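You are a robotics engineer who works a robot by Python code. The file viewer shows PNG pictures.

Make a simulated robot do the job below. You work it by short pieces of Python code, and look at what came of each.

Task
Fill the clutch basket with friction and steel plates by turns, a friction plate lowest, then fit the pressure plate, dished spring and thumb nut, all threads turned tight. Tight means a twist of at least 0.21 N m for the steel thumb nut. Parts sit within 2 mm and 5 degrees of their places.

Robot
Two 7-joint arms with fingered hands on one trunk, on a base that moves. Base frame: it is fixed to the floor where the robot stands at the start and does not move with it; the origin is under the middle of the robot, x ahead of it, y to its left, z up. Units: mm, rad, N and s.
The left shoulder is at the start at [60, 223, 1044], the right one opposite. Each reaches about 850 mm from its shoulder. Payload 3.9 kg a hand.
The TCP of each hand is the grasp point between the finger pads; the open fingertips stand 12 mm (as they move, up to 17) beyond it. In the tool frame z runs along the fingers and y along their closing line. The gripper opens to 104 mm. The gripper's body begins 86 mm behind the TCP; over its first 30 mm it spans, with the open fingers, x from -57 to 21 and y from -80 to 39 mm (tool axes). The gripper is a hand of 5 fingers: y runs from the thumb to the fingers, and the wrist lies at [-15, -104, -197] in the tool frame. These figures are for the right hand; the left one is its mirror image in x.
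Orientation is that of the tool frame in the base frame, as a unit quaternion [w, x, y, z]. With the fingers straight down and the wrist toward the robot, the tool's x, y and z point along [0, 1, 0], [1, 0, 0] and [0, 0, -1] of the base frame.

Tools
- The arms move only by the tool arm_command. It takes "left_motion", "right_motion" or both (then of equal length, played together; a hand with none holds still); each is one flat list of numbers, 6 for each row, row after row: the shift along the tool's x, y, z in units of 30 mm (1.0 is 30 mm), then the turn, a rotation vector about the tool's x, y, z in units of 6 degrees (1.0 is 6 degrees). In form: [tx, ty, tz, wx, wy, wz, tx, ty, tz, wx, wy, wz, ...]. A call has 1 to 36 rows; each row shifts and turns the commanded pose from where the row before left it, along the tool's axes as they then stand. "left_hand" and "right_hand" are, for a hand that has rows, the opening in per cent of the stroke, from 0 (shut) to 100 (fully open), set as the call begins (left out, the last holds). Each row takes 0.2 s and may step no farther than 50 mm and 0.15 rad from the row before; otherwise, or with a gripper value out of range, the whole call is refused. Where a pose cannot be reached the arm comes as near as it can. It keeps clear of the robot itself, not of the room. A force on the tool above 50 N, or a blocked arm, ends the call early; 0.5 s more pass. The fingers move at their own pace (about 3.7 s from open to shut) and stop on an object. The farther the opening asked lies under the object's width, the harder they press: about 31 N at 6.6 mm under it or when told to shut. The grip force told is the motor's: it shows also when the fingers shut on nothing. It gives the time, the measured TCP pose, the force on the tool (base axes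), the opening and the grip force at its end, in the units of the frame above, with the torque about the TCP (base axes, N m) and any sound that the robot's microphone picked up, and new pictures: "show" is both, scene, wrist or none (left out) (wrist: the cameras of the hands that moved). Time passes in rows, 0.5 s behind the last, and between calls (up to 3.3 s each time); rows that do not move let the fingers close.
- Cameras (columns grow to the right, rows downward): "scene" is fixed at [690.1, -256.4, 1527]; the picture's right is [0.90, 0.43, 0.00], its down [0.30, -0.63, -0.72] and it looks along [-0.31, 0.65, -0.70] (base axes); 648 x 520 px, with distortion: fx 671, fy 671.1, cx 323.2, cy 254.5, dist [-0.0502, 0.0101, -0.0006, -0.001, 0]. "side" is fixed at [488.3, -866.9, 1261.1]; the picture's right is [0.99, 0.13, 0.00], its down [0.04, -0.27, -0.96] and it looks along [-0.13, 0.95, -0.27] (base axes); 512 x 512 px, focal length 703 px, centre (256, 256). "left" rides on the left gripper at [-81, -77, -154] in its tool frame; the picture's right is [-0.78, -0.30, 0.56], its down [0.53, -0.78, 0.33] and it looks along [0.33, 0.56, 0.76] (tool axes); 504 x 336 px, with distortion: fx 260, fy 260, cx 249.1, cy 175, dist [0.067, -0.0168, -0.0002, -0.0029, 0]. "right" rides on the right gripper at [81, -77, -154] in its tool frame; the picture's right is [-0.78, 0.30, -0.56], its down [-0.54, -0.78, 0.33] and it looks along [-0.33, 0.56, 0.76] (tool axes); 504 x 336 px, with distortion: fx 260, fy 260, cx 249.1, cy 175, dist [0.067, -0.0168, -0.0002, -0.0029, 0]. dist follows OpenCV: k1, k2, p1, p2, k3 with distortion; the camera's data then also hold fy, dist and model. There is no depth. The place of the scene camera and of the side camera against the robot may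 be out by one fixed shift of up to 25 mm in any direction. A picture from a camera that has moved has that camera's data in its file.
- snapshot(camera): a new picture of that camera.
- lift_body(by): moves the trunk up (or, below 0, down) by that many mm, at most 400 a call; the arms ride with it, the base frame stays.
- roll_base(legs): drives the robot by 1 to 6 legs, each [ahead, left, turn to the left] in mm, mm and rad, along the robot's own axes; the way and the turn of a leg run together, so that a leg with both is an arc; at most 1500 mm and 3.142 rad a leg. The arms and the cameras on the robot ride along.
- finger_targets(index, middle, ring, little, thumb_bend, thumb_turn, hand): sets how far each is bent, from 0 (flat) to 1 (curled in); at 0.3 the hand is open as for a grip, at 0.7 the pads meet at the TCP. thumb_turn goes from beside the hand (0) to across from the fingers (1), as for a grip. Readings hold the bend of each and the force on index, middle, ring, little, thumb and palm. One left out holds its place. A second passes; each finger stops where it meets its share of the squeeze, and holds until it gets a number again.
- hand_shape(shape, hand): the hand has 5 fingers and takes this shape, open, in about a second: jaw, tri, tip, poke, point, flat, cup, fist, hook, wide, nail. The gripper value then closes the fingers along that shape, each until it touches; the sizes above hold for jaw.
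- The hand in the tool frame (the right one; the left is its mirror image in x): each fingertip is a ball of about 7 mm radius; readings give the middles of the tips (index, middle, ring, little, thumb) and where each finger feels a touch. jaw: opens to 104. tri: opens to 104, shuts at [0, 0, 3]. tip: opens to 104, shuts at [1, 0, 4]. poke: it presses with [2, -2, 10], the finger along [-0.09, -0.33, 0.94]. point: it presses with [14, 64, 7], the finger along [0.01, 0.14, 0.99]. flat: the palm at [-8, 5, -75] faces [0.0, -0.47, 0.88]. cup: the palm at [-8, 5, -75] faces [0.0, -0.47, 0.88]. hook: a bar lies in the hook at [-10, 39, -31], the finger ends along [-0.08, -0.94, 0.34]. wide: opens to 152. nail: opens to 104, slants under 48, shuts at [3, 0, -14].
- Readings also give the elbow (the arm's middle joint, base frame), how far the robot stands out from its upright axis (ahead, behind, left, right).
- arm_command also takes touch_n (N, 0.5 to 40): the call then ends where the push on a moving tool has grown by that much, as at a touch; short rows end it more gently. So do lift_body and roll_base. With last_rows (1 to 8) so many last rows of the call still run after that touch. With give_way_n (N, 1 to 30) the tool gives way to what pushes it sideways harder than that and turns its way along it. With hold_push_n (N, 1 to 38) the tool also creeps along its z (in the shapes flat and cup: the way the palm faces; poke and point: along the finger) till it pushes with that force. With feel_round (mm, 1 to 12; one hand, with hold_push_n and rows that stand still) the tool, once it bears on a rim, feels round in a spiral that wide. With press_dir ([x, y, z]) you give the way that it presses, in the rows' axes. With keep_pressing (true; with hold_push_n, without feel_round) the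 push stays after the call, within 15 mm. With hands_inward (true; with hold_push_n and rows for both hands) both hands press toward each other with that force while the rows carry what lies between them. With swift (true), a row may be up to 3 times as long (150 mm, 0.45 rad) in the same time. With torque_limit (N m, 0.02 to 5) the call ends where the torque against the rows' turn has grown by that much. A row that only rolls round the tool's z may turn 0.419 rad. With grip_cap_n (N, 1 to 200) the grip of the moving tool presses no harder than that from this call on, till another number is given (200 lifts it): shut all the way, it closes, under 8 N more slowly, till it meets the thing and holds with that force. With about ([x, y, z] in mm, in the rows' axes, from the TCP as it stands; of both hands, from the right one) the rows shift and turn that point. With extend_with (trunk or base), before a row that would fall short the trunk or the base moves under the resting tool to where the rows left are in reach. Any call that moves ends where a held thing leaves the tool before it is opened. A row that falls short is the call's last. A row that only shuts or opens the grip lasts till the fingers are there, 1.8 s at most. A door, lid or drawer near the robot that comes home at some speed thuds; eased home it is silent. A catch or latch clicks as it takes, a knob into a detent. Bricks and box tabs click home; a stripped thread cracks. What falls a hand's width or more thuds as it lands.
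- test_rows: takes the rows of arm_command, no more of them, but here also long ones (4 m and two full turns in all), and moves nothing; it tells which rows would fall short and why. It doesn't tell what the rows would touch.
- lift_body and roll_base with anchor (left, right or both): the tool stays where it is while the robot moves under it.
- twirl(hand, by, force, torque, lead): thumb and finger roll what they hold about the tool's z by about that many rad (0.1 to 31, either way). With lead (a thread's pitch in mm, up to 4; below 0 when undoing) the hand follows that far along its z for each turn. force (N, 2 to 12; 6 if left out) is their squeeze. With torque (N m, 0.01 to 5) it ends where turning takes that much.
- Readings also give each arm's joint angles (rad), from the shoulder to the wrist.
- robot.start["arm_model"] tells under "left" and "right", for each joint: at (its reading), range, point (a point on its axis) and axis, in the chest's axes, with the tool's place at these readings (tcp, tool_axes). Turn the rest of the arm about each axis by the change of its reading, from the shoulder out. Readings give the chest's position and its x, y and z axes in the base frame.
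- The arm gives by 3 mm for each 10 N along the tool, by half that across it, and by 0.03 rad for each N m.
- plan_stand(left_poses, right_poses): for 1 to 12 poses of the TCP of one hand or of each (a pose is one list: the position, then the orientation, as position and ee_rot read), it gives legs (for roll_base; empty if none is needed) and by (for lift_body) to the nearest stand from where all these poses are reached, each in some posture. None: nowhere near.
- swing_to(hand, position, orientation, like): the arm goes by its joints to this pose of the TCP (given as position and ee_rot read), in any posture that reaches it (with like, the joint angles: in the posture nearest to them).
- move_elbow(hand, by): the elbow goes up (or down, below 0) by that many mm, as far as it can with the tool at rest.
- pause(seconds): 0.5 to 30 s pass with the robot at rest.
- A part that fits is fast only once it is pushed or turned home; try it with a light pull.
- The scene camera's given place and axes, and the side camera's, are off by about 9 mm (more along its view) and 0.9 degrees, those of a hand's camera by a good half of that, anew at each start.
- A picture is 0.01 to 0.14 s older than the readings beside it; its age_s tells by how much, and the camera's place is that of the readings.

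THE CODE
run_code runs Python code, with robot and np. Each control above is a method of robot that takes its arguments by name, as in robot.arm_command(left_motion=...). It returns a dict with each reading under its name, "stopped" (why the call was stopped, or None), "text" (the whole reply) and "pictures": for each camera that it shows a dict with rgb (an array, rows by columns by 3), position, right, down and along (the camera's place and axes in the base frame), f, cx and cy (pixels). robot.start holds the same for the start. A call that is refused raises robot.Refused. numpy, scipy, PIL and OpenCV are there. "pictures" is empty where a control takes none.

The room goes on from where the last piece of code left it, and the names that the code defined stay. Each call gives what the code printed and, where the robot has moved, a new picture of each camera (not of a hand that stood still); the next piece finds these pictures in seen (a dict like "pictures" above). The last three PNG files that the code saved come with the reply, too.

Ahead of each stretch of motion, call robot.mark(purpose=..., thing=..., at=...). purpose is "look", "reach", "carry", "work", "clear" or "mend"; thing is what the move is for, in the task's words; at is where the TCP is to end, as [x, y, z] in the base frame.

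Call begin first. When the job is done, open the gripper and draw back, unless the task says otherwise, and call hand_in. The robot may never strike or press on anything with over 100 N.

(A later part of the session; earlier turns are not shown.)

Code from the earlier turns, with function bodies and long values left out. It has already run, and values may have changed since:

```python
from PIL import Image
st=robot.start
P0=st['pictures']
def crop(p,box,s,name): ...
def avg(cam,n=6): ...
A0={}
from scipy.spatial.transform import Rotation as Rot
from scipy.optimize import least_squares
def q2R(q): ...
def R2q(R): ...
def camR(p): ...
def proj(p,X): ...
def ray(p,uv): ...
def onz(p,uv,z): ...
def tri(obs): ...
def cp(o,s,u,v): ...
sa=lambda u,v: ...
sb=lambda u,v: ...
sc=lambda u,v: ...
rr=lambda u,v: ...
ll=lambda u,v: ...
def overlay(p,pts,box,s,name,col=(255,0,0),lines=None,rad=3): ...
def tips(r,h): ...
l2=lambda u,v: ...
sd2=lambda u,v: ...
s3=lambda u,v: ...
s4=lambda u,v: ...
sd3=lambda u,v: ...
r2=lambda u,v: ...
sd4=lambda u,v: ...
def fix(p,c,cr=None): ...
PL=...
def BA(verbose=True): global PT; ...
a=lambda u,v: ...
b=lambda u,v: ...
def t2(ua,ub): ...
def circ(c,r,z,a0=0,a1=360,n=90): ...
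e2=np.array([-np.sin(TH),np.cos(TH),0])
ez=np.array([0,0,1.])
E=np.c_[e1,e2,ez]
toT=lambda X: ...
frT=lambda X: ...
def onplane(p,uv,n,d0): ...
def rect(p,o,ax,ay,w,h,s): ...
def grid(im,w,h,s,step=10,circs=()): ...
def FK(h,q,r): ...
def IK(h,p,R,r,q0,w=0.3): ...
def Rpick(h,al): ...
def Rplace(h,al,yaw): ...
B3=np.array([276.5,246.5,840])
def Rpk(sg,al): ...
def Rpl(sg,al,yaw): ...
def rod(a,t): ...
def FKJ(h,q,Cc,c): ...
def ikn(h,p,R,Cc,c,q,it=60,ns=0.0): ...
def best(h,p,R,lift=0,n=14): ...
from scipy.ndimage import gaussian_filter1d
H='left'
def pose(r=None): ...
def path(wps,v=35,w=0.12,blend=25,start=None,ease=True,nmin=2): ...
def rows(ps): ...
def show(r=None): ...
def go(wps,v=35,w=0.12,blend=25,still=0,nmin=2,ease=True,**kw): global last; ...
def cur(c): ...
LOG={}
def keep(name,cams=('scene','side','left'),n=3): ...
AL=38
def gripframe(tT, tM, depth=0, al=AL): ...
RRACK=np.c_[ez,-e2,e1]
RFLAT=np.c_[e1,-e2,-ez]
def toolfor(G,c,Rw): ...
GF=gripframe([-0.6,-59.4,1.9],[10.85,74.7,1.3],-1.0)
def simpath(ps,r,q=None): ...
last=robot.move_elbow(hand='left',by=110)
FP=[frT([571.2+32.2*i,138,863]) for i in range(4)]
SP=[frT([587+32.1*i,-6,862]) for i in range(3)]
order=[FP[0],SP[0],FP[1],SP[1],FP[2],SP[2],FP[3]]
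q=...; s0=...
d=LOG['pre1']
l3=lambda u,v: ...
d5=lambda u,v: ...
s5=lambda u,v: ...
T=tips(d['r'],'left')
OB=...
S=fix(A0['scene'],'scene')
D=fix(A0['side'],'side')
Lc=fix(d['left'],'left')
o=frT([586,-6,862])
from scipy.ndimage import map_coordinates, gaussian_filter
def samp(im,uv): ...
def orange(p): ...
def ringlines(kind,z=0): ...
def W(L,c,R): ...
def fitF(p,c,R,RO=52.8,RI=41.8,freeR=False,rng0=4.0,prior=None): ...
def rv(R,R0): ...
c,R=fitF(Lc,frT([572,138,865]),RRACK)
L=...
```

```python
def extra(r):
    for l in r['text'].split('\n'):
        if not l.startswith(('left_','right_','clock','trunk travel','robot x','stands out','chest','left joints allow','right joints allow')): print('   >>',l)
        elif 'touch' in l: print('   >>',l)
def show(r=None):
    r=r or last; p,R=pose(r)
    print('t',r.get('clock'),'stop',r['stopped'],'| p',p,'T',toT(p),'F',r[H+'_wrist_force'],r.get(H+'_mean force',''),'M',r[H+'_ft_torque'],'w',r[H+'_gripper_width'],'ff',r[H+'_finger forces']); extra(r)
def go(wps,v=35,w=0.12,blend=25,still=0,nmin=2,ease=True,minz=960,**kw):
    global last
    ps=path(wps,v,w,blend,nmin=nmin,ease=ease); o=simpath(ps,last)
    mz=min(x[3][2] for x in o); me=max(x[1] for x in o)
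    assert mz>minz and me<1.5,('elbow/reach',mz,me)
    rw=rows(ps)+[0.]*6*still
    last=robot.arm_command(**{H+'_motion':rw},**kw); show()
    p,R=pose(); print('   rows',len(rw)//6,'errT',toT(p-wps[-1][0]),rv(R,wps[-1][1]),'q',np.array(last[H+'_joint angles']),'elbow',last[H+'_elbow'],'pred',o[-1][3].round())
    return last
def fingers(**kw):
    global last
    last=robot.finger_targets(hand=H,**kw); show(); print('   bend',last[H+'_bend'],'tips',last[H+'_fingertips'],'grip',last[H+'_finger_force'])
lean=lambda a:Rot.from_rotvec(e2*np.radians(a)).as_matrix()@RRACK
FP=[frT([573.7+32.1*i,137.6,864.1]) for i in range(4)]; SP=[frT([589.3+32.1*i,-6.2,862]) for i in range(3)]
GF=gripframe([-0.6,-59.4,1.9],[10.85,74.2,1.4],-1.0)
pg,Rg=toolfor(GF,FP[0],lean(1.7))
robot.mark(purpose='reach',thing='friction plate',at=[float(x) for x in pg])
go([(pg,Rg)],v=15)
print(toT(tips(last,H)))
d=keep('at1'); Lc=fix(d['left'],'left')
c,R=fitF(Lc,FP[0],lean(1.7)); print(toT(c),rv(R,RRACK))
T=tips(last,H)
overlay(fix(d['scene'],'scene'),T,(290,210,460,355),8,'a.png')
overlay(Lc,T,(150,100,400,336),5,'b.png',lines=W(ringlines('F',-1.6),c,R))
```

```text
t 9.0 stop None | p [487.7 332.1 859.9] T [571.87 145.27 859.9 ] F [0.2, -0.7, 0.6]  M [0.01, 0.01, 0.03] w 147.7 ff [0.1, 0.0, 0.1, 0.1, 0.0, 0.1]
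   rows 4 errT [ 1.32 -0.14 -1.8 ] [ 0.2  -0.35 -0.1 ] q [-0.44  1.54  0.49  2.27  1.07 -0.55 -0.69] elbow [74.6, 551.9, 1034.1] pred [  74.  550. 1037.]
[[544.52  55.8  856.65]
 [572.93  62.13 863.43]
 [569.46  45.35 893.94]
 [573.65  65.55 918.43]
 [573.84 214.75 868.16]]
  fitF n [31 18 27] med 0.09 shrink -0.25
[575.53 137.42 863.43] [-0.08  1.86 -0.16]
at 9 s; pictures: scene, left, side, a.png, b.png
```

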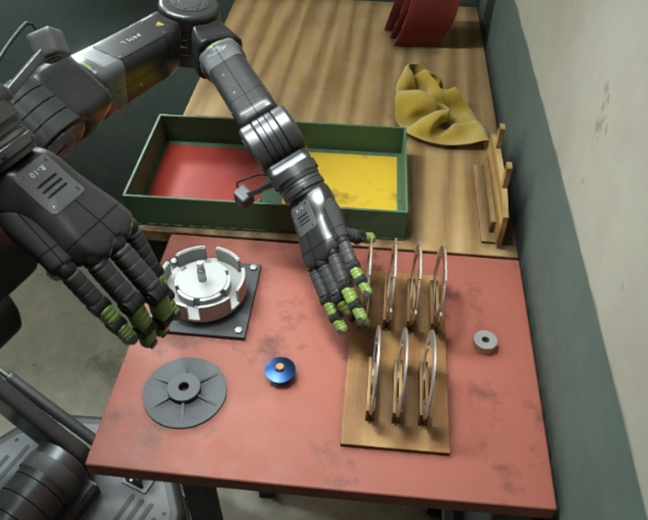

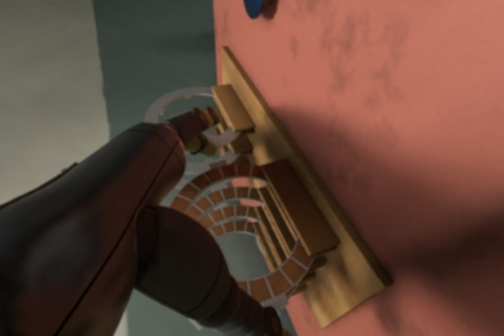

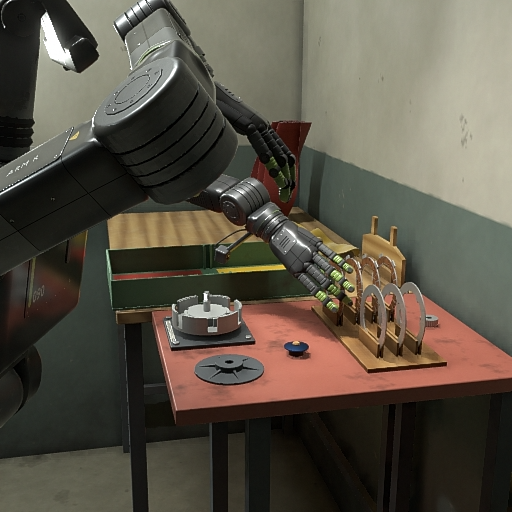

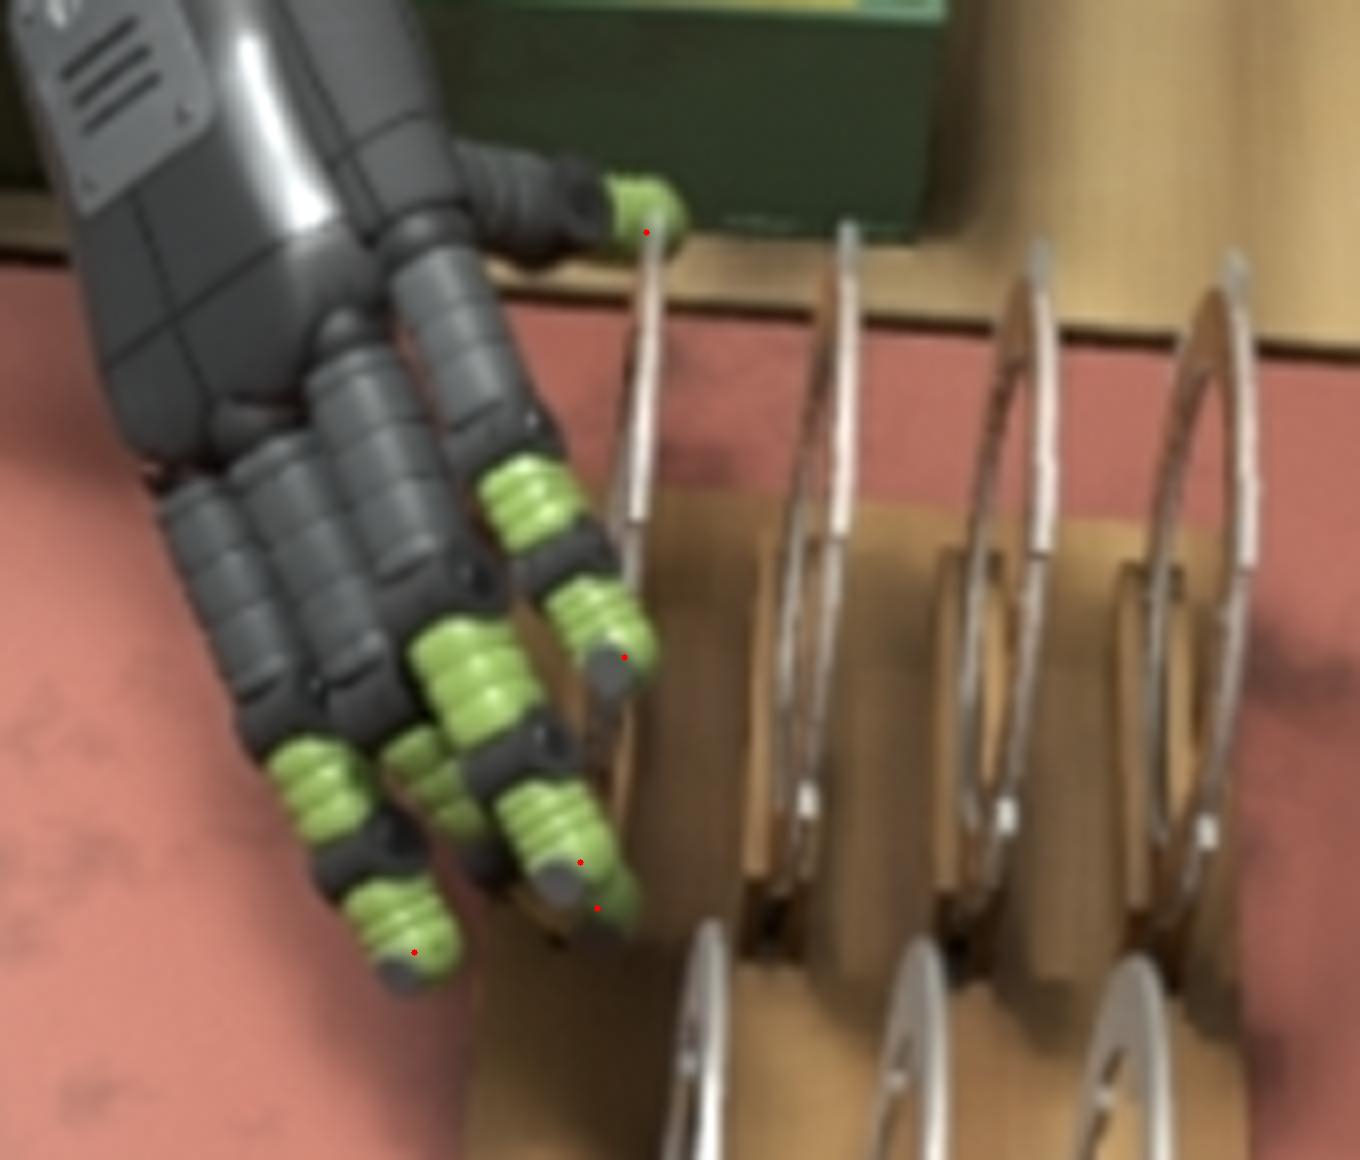

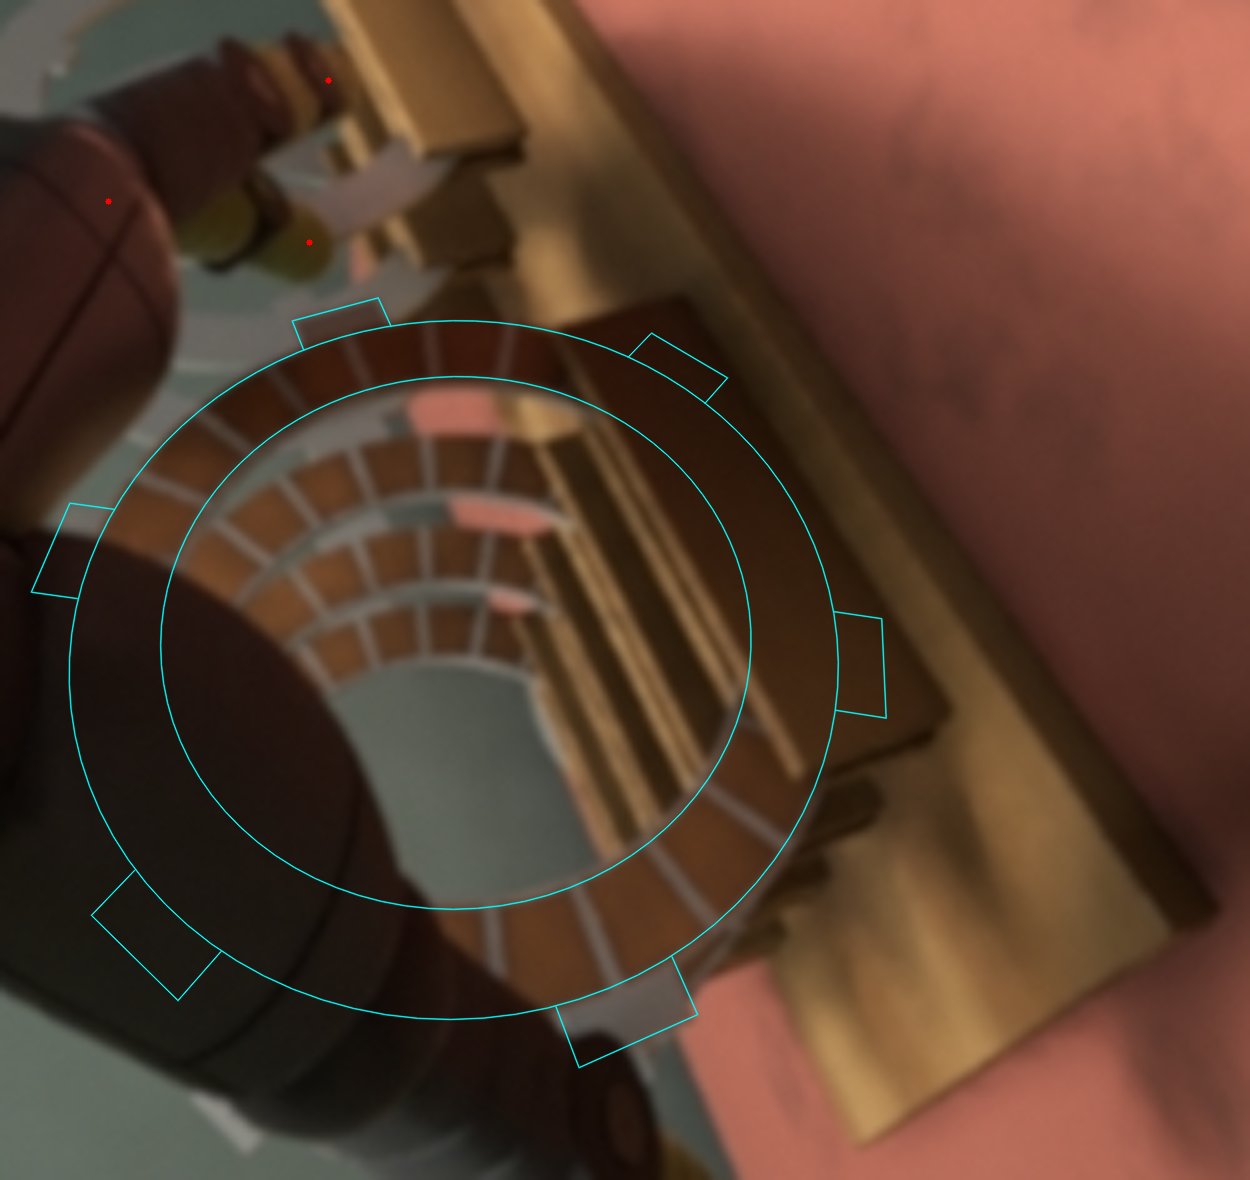

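```python
fingers(middle=0.235,thumb_bend=0.335)
print(last['text'])
d=keep('grip1'); Lc=fix(d['left'],'left')
c,R=fitF(Lc,c,R); print(toT(c),rv(R,RRACK))
T=tips(last,H); print((T-c)@R)
overlay(Lc,T,(150,100,400,336),5,'b.png',lines=W(ringlines('F',-1.6),c,R))
```

```text
t 10.3 stop None | p [486.9 330.8 861.7] T [570.68 144.32 861.7 ] F [0.7, -0.9, 1.2] [-0.36, 0.04, 0.21] M [-0.02, -0.04, -0.02] w 139.6 ff [0.0, 1.6, 0.1, 0.0, 0.9, 0.1]
   >> left_touch: [-, [9.6, 65.1, 0.5], -, -, [0.2, -53.6, -1.4]]
   bend [0.04, 0.23, 0.0, 0.0, 0.28, 0.96] tips [[-11.8, 90.8, -19.5], [10.7, 71.3, 3.2], [33.6, 97.2, -23.9], [53.3, 75.1, -36.1], [-2.3, -62.1, 0.4]] grip 1.3
clock: 10.3
left_position: [486.9, 330.8, 861.7]
left_ee_rot: [-0.095, 0.896, 0.118, 0.417]
left_wrist_force: [0.7, -0.9, 1.2]
left_mean force: [-0.36, 0.04, 0.21]
left_ft_torque: [-0.02, -0.04, -0.02]
left_gripper_width: 139.6
left_finger_force: 1.3
left_shape: fingers
left_bend: [0.04, 0.23, 0.0, 0.0, 0.28, 0.96]
left_finger forces: [0.0, 1.6, 0.1, 0.0, 0.9, 0.1]
left_fingertips: [[-11.8, 90.8, -19.5], [10.7, 71.3, 3.2], [33.6, 97.2, -23.9], [53.3, 75.1, -36.1], [-2.3, -62.1, 0.4]]
left_touch: [-, [9.6, 65.1, 0.5], -, -, [0.2, -53.6, -1.4]]
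left_joint angles: [-0.443, 1.541, 0.494, 2.271, 1.07, -0.553, -0.693]
left_elbow: [71.0, 549.7, 1037.3]
right_position: [369.5, 7.3, 1093.1]
right_ee_rot: [0.0, 0.708, 0.706, -0.002]
right_wrist_force: [0.4, -0.1, -0.1]
right_mean force: [-0.16, 0.0, 0.1]
right_ft_torque: [0.03, 0.0, -0.03]
right_gripper_width: 103.5
right_finger_force: 0.0
right_shape: jaw
right_bend: [0.3, 0.3, 0.3, 0.3, 0.3, 0.97]
right_finger forces: [0.0, 0.0, 0.0, 0.1, 0.0, 0.1]
right_fingertips: [[6.4, 57.7, 3.0], [-10.7, 58.5, 4.5], [-28.0, 59.1, -0.2], [-42.9, 56.6, -18.9], [-0.2, -59.1, 2.2]]
right_joint angles: [2.196, 0.251, -1.119, 1.974, -1.597, 2.011, -1.466]
right_elbow: [345.0, -286.2, 1195.4]
trunk travel left (down, up): [-169.0, 222.0]
robot x, y, heading: [-1.2, 2.9, -0.001]
stands out: [529.0, 424.0, 625.0, 348.0]
chest position: [22.8, 6.1, 1053.1]
chest axes: [[0.9842, -0.003, -0.1772], [0.0021, 1.0, -0.0053], [0.1772, 0.0049, 0.9842]]
  fitF n [28 17 24] med 0.1 shrink -0.22
[575.06 137.57 863.25] [-0.22  2.19 -0.26]
[[ -6.32  82.84 -31.16]
 [ -0.67  65.19   1.38]
 [ 31.85  93.32  -7.6 ]
 [ 56.56  73.2   -4.45]
 [  1.06 -68.8   -2.58]]
at 10 s; pictures: scene, left, side, b.png
```

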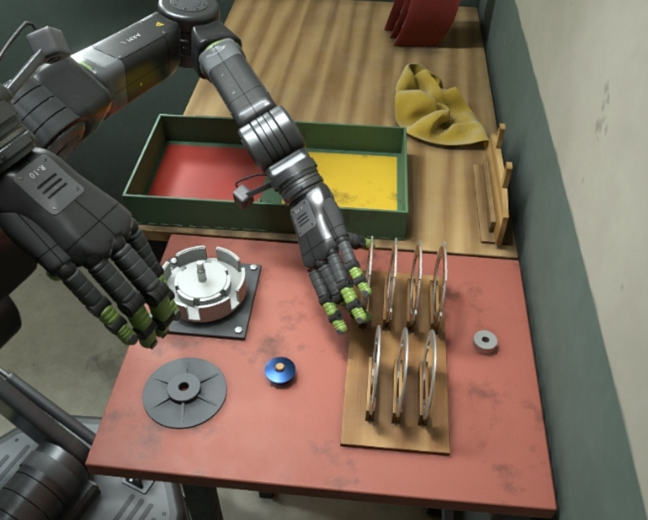

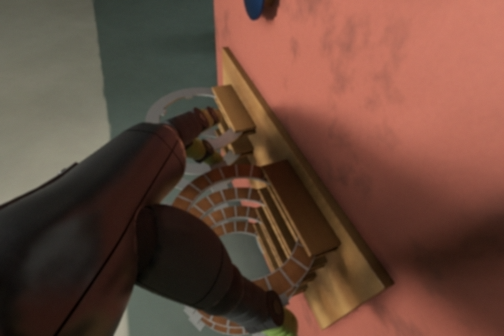

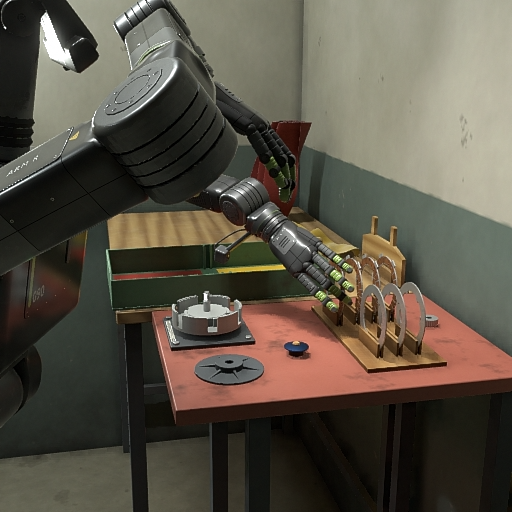

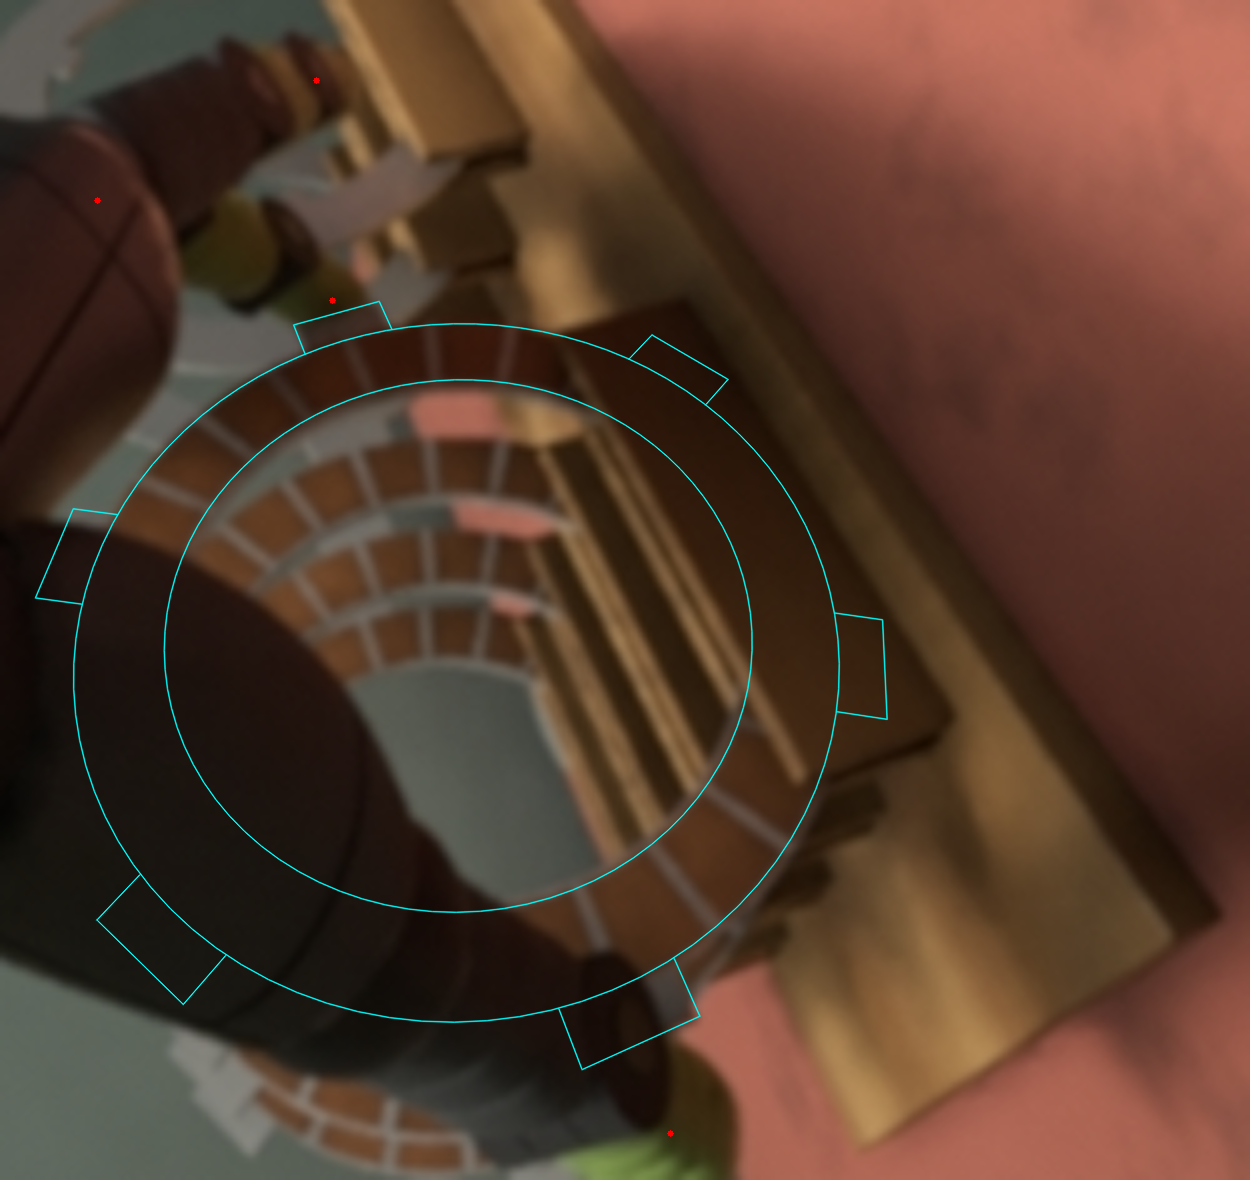

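```python
p0,R0=pose(st); pc=P0['left']
CT_R=R0.T@camR(pc); CT_p=R0.T@(pc['position']-p0); print(CT_p,CT_R)
def toolof(p):
    R=camR(p)@CT_R.T; return p['position']-R@CT_p,R
for k in ['pre1','at1','grip1']:
    p,Rr=toolof(LOG[k]['left']); p2,R2=pose(LOG[k]['r']); print(k,p-p2,rv(Rr,R2))
p,Rr=toolof(d['left']); print('ring in tool',Rr.T@(c-p),GF[0],np.degrees(Rot.from_matrix(GF[1].T@Rr.T@R).as_rotvec()))
last=robot.pause(seconds=0.5); show(); print(last['left_bend'],last['left_fingertips'],last['left_finger_force'])
```

```text
[ -82.22  -76.9  -153.58] [[-0.78  0.53  0.33]
 [-0.3  -0.78  0.56]
 [ 0.56  0.33  0.76]]
pre1 [ 0.15 -0.46  0.95] [ 0.03 -0.2  -0.08]
at1 [ 0.69 -0.16  1.94] [-0.07  0.02  0.1 ]
grip1 [0.15 0.7  0.25] [-0.07 -0.09  0.08]
ring in tool [4.17 7.03 2.24] [4.51 7.45 0.86] [-0.23 -0.92 -0.35]
t 10.8 stop None | p [486.5 331.  861.4] T [570.37 144.65 861.4 ] F [-1.2, -0.7, 0.0] [-0.7, -1.16, 0.42] M [-0.07, -0.02, 0.01] w 139.7 ff [0.0, 2.4, 0.0, 0.1, 2.0, 0.1]
   >> left_touch: [-, [10.3, 65.0, 0.6], -, -, [3.4, -54.5, -3.0]]
[0.04, 0.23, 0.0, 0.0, 0.28, 1.0] [[-11.8, 90.8, -19.5], [10.7, 71.3, 3.2], [33.6, 97.2, -23.9], [53.3, 75.1, -36.1], [1.1, -62.2, 1.1]] 1.8
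at 11 s; pictures: scene, side
```

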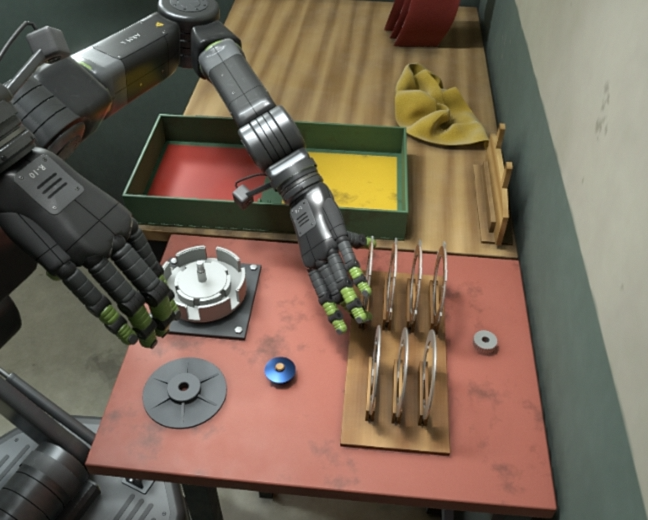

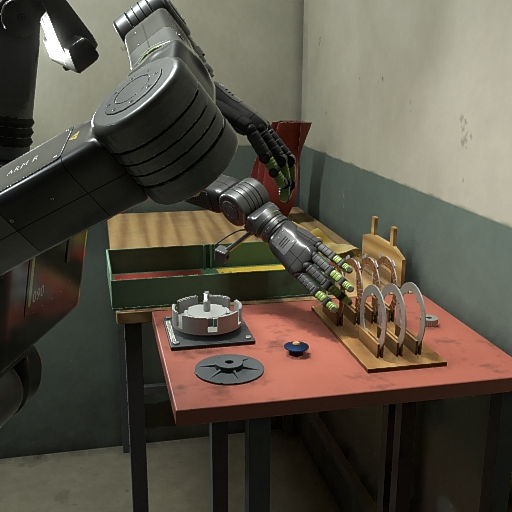

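```python
CT_p=np.array([-81.2,-77,-153.9])
def inhand(kind='F',name='tmp',G=None):
    d=keep(name); Lc=fix(d['left'],'left'); p,Rr=toolof(d['left']); G=G or GF
    c,R=fitF(Lc,p+Rr@G[0],Rr@G[1])
    G2=(Rr.T@(c-p),Rr.T@R); print('  ring world T',toT(c),'in tool',G2[0],np.degrees(Rot.from_matrix(GF[1].T@G2[1]).as_rotvec()))
    return G2,d,c,R
fingers(middle=0.28,thumb_bend=0.37)
G1,d,c,R=inhand(name='grip1')
```

```text
t 11.7 stop None | p [486.7 331.2 861.4] T [570.63 144.76 861.4 ] F [-0.6, -0.5, 0.1] [-1.25, -1.1, 0.0] M [-0.02, -0.03, 0.07] w 140.6 ff [0.0, 2.5, 0.1, 0.0, 2.3, 0.1]
   >> left_touch: [-, [11.1, 64.8, 1.1], -, -, [3.6, -53.9, -3.8]]
   bend [0.04, 0.23, 0.0, 0.0, 0.27, 1.0] tips [[-11.8, 90.8, -19.5], [11.9, 70.4, 2.2], [33.6, 97.2, -23.9], [53.3, 75.1, -36.1], [2.8, -61.5, 0.0]] grip 2.2
  fitF n [29 17 25] med 0.1 shrink -0.2
  ring world T [574.18 138.56 863.56] in tool [5.32 6.62 1.76] [-0.17 -0.91 -0.18]
at 12 s; pictures: scene, side
```

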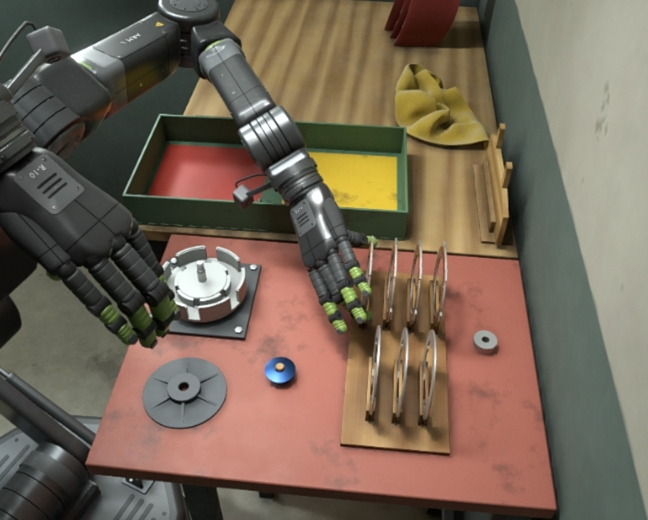

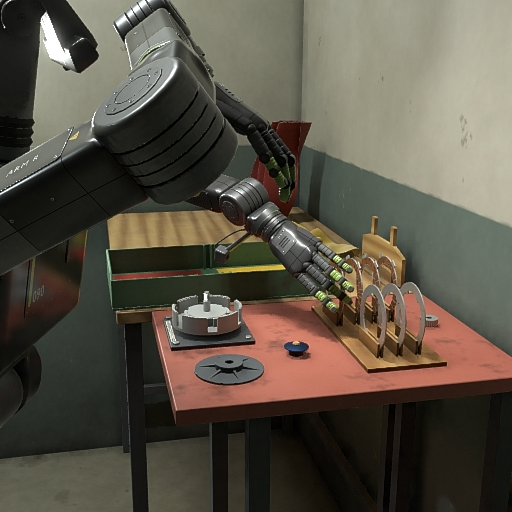

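```python
BC3=PT['stud'].copy(); print(toT(BC3))
pb,Rb=toolfor(G1,[BC3[0],BC3[1],830],RFLAT)
robot.mark(purpose='carry',thing='friction plate',at=[float(x) for x in pb])
p,R=pose()
go([(p+[0,0,40],R)],v=12,grip_cap_n=18)
print(last['left_fingertips'])
G1,d,c,R=inhand(name='lift1',G=G1)
```

```text
[345.15 137.45 873.46]
t 12.7 stop stopped in row 4 (left hand): the held thing left the tool; the commanded pose is now the measured one | p [487.2 331.7 885.8] T [571.27 145.06 885.8 ] F [-0.7, 0.1, 0.2]  M [0.01, -0.02, 0.02] w 138.1 ff [0.0, 0.0, 0.0, 0.0, 0.0, 0.1]
   >> stopped in row 4 (left hand): the held thing left the tool; the commanded pose is now the measured one
   rows 6 errT [  0.64   0.3  -15.6 ] [ 0.1   0.24 -0.09] q [-0.39  1.53  0.55  2.28  1.18 -0.63 -0.76] elbow [73.4, 550.1, 1033.5] pred [  72.  551. 1035.]
[[-11.8, 90.8, -19.5], [11.5, 65.4, 4.0], [33.6, 97.2, -23.9], [53.3, 75.1, -36.1], [6.6, -59.3, 1.2]]
  fitF n [ 6 12  6] med 0.21 shrink -0.24
  ring world T [579.84 134.77 886.67] in tool [6.52 8.99 6.82] [  1.39 -12.33   0.59]
at 13 s; pictures: scene, left, side
```

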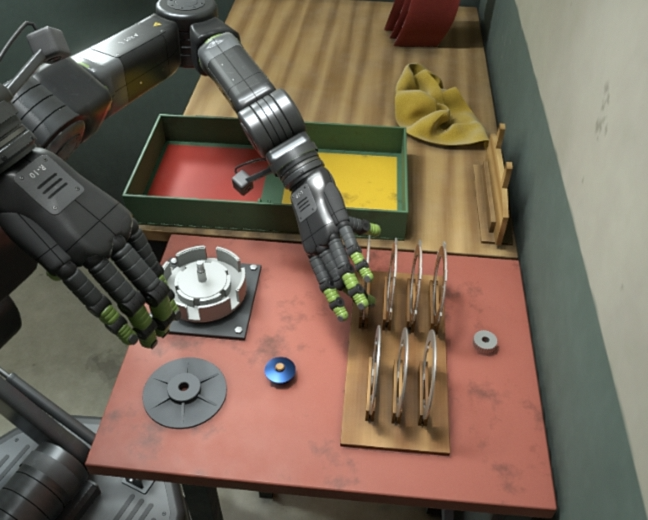

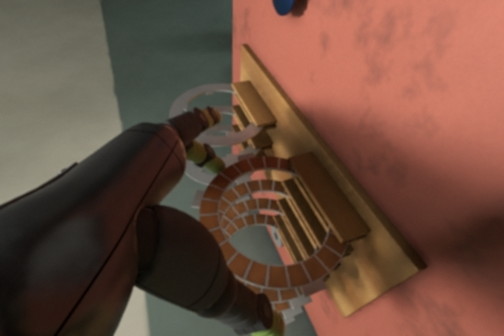

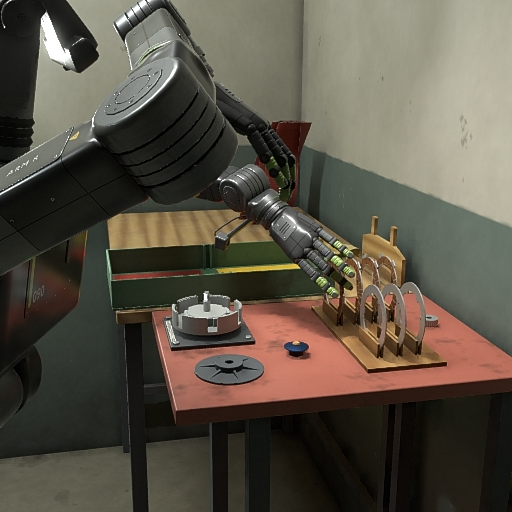

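```python
print(last['text'])
d=LOG['lift1']; Lc=fix(d['left'],'left')
c,R=fitF(Lc,FP[0],lean(1.7)); print(toT(c),rv(R,RRACK))
def tipsof(d):
    p,Rr=toolof(d['left']); return p+np.array(d['r'][H+'_fingertips'])@Rr.T
T=tipsof(d); print((T-c)@R)
overlay(Lc,T,(150,100,400,336),5,'b.png',lines=W(ringlines('F',-1.6),c,R))
overlay(fix(d['scene'],'scene'),T,(290,200,460,345),8,'a.png')
overlay(fix(d['side'],'side'),T,(270,225,410,345),9,'c.png')
```

```text
clock: 12.7
left_position: [487.2, 331.7, 885.8]
left_ee_rot: [-0.095, 0.897, 0.118, 0.415]
left_wrist_force: [-0.7, 0.1, 0.2]
left_ft_torque: [0.01, -0.02, 0.02]
left_gripper_width: 138.1
left_finger_force: 0.1
left_shape: fingers
left_bend: [0.04, 0.26, 0.0, 0.0, 0.3, 1.0]
left_finger forces: [0.0, 0.0, 0.0, 0.0, 0.0, 0.1]
left_fingertips: [[-11.8, 90.8, -19.5], [11.5, 65.4, 4.0], [33.6, 97.2, -23.9], [53.3, 75.1, -36.1], [6.6, -59.3, 1.2]]
left_joint angles: [-0.394, 1.529, 0.545, 2.276, 1.18, -0.63, -0.756]
left_elbow: [73.4, 550.1, 1033.5]
right_position: [369.4, 7.5, 1093.1]
right_ee_rot: [0.0, 0.708, 0.706, -0.001]
right_wrist_force: [0.7, 0.3, 0.1]
right_ft_torque: [-0.02, -0.01, -0.04]
right_gripper_width: 103.5
right_finger_force: 0.2
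right_shape: jaw
right_bend: [0.3, 0.3, 0.3, 0.3, 0.3, 0.97]
right_finger forces: [0.0, 0.0, 0.0, 0.0, 0.0, 0.0]
right_fingertips: [[6.4, 57.7, 3.0], [-10.7, 58.5, 4.5], [-28.0, 59.1, -0.2], [-42.9, 56.6, -18.9], [-0.2, -59.1, 2.2]]
right_joint angles: [2.196, 0.251, -1.119, 1.976, -1.597, 2.011, -1.466]
right_elbow: [345.0, -286.2, 1195.4]
left joints allow a turn about the tool's z of: [3.665, -2.094]
trunk travel left (down, up): [-170.0, 221.0]
robot x, y, heading: [-1.1, 2.9, -0.001]
stands out: [529.0, 424.0, 625.0, 348.0]
chest position: [22.8, 6.2, 1053.1]
chest axes: [[0.9842, -0.0029, -0.1771], [0.002, 1.0, -0.0054], [0.1771, 0.005, 0.9842]]
stopped in row 4 (left hand): the held thing left the tool; the commanded pose is now the measured one
  fitF n [49 27 39] med 0.09 shrink -0.34
[572.86 137.2  864.21] [-0.19 -0.37 -0.22]
[[ 19.26  82.67 -28.65]
 [ 23.91  59.13   5.48]
 [ 56.35  93.    -3.38]
 [ 80.84  72.8    0.85]
 [ 31.02 -65.5    6.09]]
at 13 s; pictures: b.png, a.png, c.png
```

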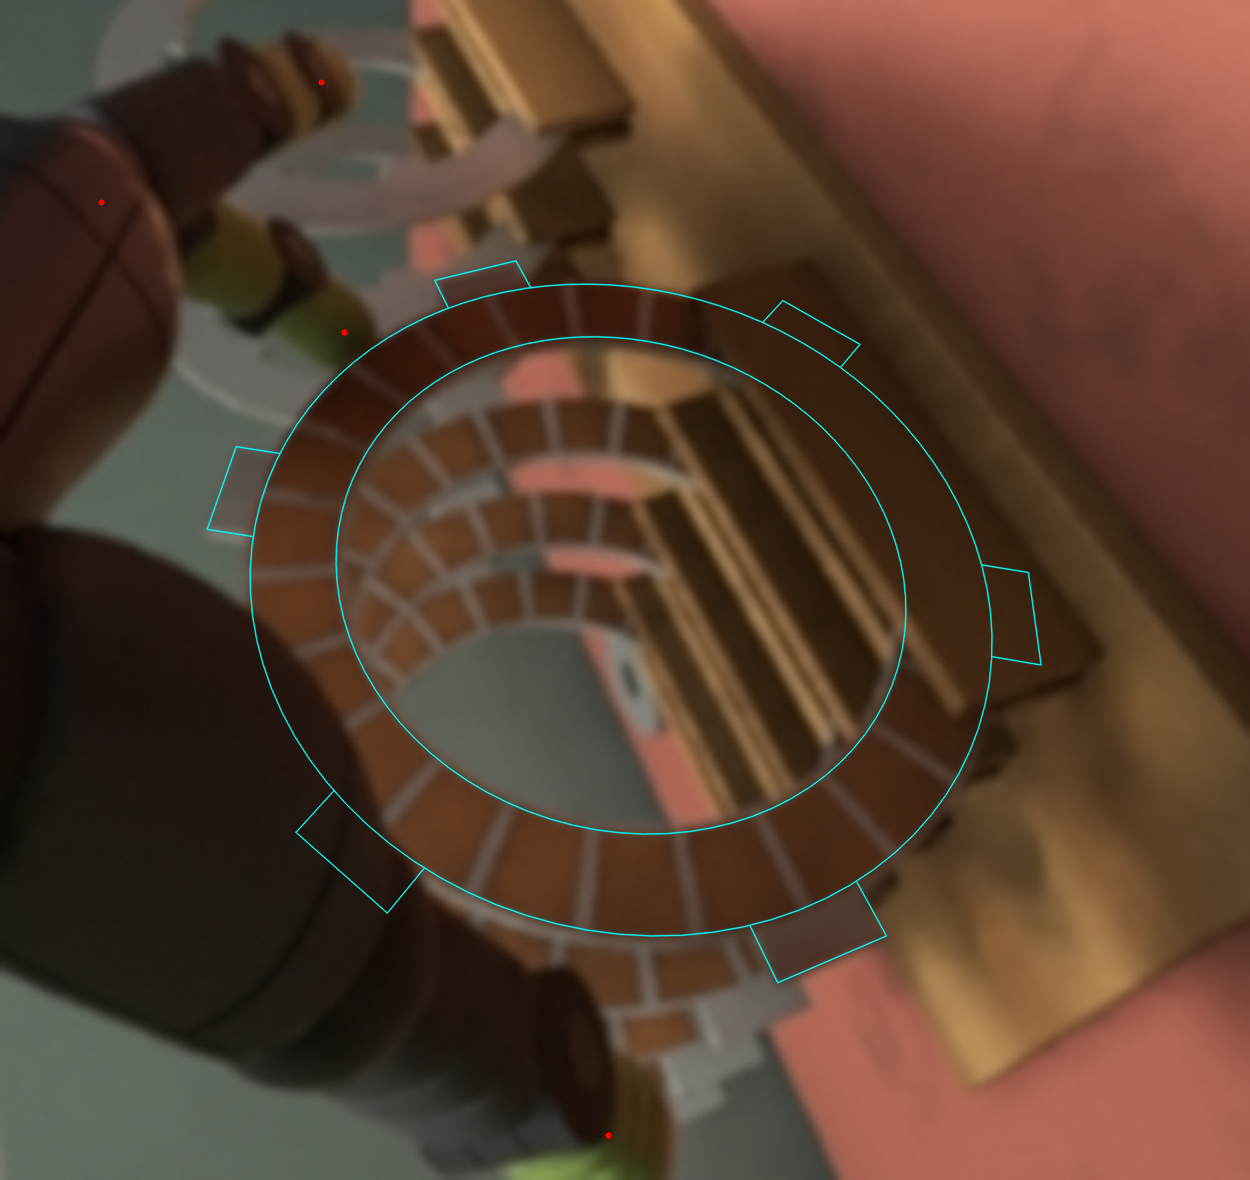

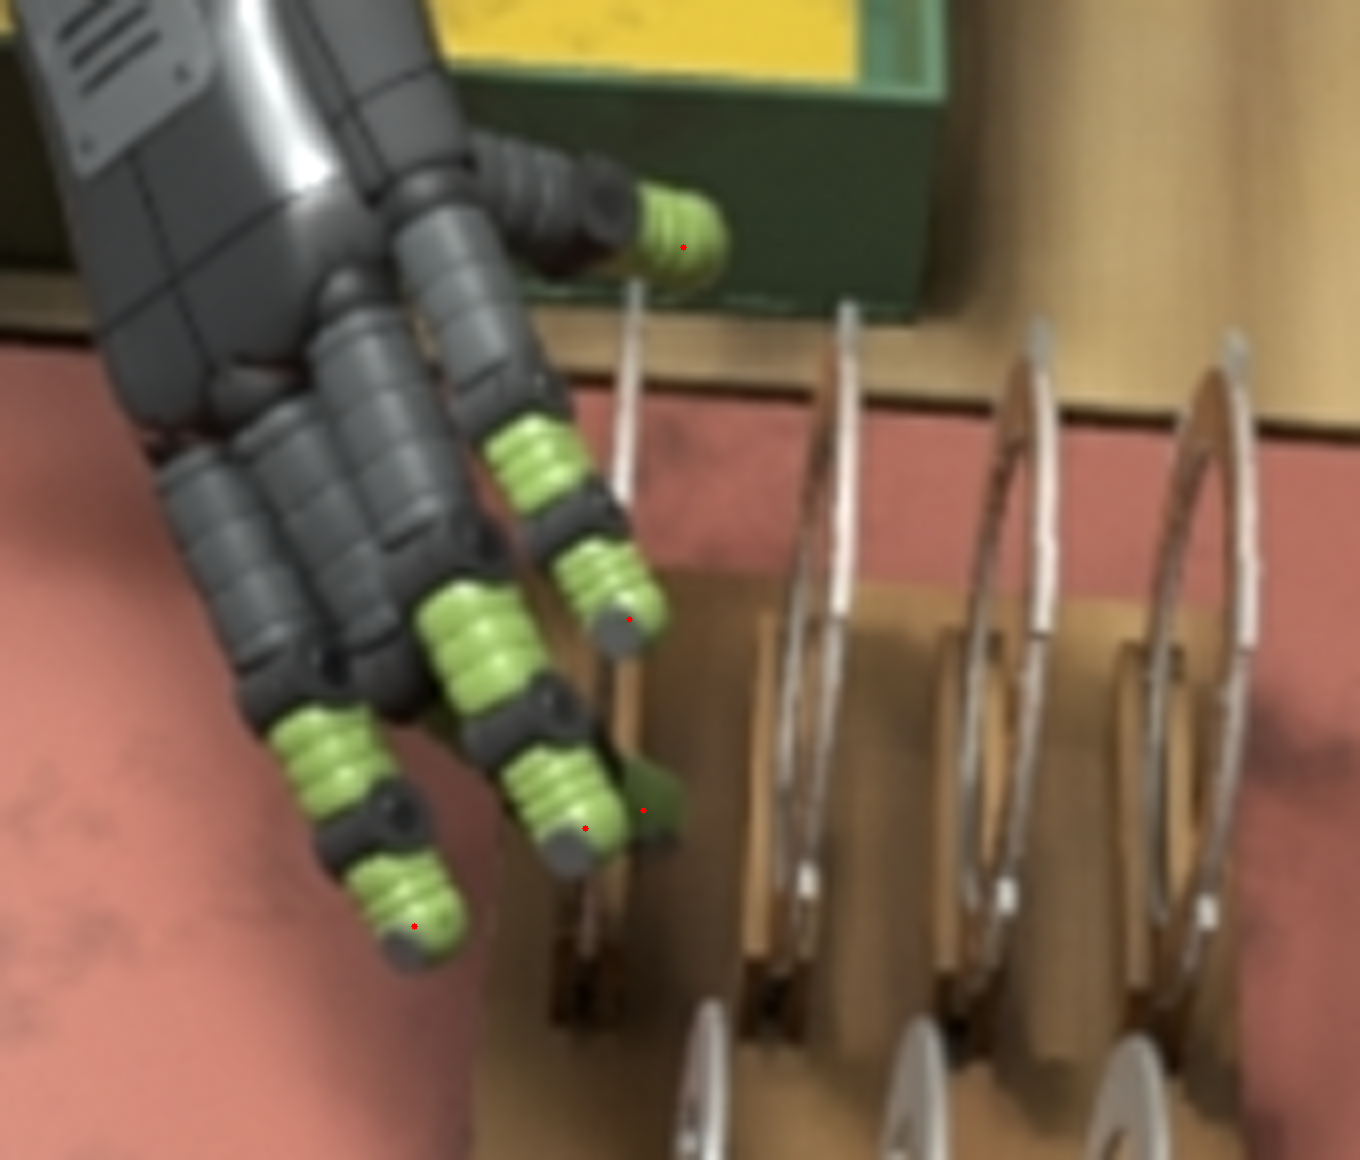

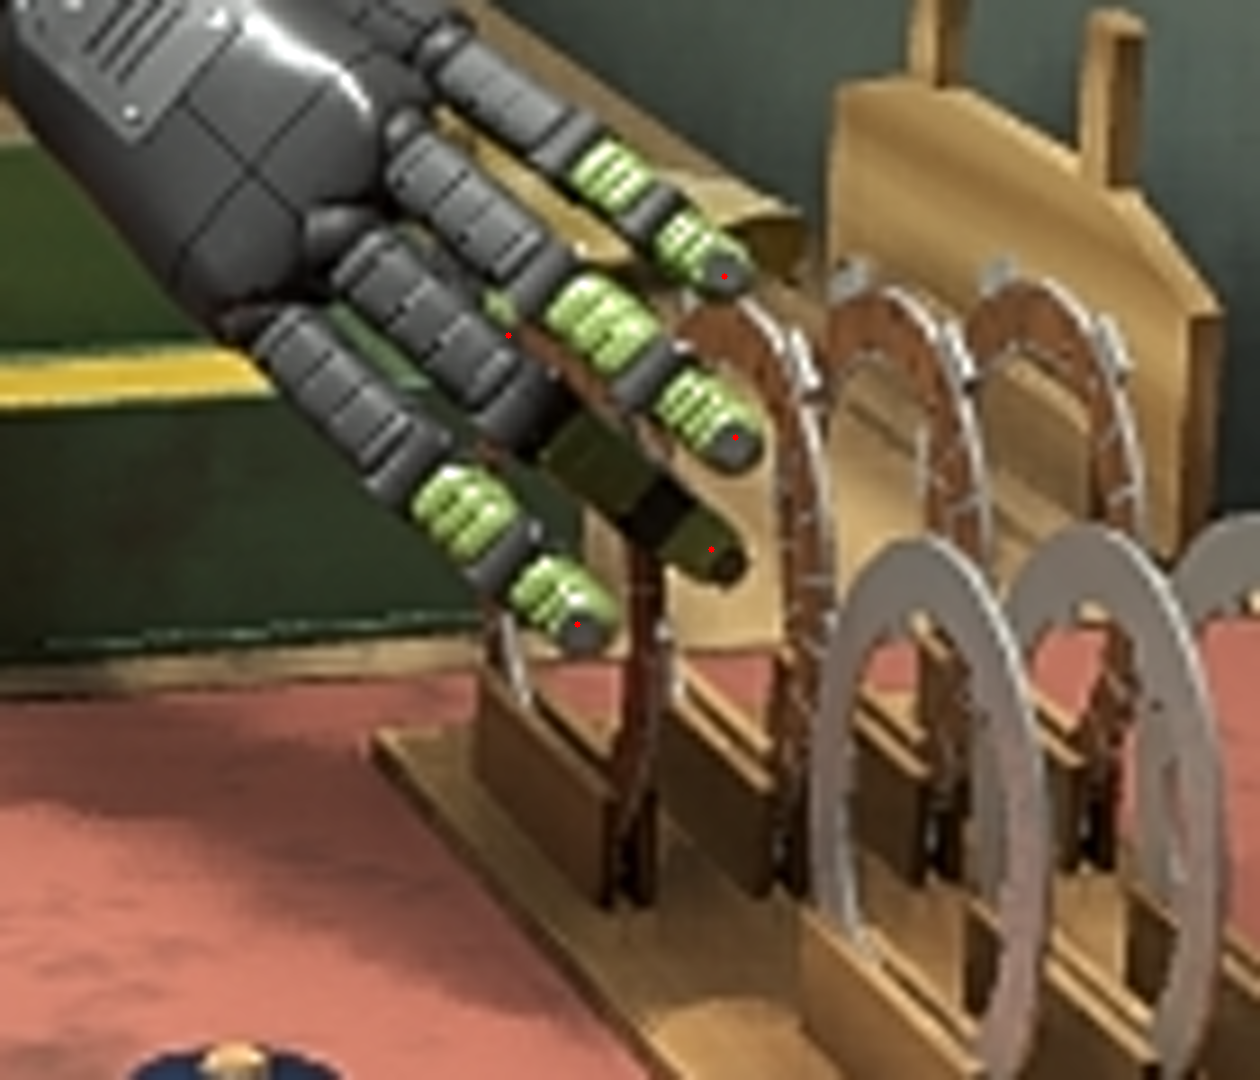

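```python
def gripframe(tT,tM,depth=0,al=AL,up=0,dy=1.1):
    tT=np.array(tT,float);tM=np.array(tM,float); y=(tM-tT)/np.linalg.norm(tM-tT)
    z=np.array([0,0,1.])-y*y[2]; z/=np.linalg.norm(z); x=np.cross(y,z); a=np.radians(al)
    n=np.cos(a)*z+np.sin(a)*x; u=np.cross(y,n)
    return (tT+tM)/2+n*depth+y*dy+u*up, np.c_[u,y,n]
GF=gripframe([0.3,-59.6,1.9],[10.8,74.0,2.3],0.0,up=0.7)
c1=frT([572.6,137.6,864.1])
pg,Rg=toolfor(GF,c1,lean(0))
robot.mark(purpose='mend',thing='friction plate',at=[float(x) for x in pg])
fingers(middle=0.17,thumb_bend=0.21,thumb_turn=1.0)
go([(pg,Rg)],v=12)
d=keep('at1'); Lc=fix(d['left'],'left')
c,R=fitF(Lc,c1,lean(0)); print(toT(c),rv(R,RRACK))
T=tipsof(d); print((T-c)@R, last['left_fingertips'])
p,Rr=toolof(d['left']); print('ring in tool',Rr.T@(c-p),GF[0],GF[1].T@(Rr.T@(c-p)-GF[0]))
```

```text
t 13.9 stop None | p [487.5 331.8 885.9] T [571.58 145.06 885.9 ] F [1.3, -0.2, 0.0] [0.44, 0.04, 0.17] M [-0.02, 0.02, -0.01] w 144.1 ff [0.0, 0.0, 0.0, 0.1, 0.0, 0.0]
   bend [0.04, 0.17, 0.0, 0.0, 0.29, 0.98] tips [[-11.8, 90.8, -19.5], [12.0, 81.4, -2.5], [33.6, 97.2, -23.9], [53.3, 75.1, -36.1], [0.6, -66.0, -0.9]] grip 0.0
t 15.1 stop None | p [481.8 332.  860.9] T [566.29 147.19 860.9 ] F [0.0, 0.7, -0.5]  M [0.01, 0.01, -0.04] w 144.3 ff [0.0, 0.0, 0.0, 0.0, 0.0, 0.1]
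   rows 4 errT [-1.61  0.87  0.14] [0.05 0.18 0.07] q [-0.43  1.49  0.48  2.29  1.05 -0.56 -0.72] elbow [63.8, 548.5, 1020.3] pred [  64.  550. 1022.]
  fitF n [28 18 25] med 0.08 shrink -0.26
[572.41 138.06 863.84] [ 0.02  0.08 -0.29]
[[ -5.54  80.96 -32.96]
 [  1.78  73.02  -3.4 ]
 [ 32.43  90.82  -8.82]
 [ 56.78  70.33  -5.33]
 [  2.   -74.94  -4.13]] [[-11.8, 90.8, -19.5], [11.5, 81.1, -0.7], [33.6, 97.2, -23.9], [53.3, 75.1, -36.1], [-0.1, -66.4, -1.0]]
ring in tool [6.6  8.26 3.27] [6.19 8.25 1.67] [-0.66  0.04  1.52]
at 15 s; pictures: scene, left, side
```

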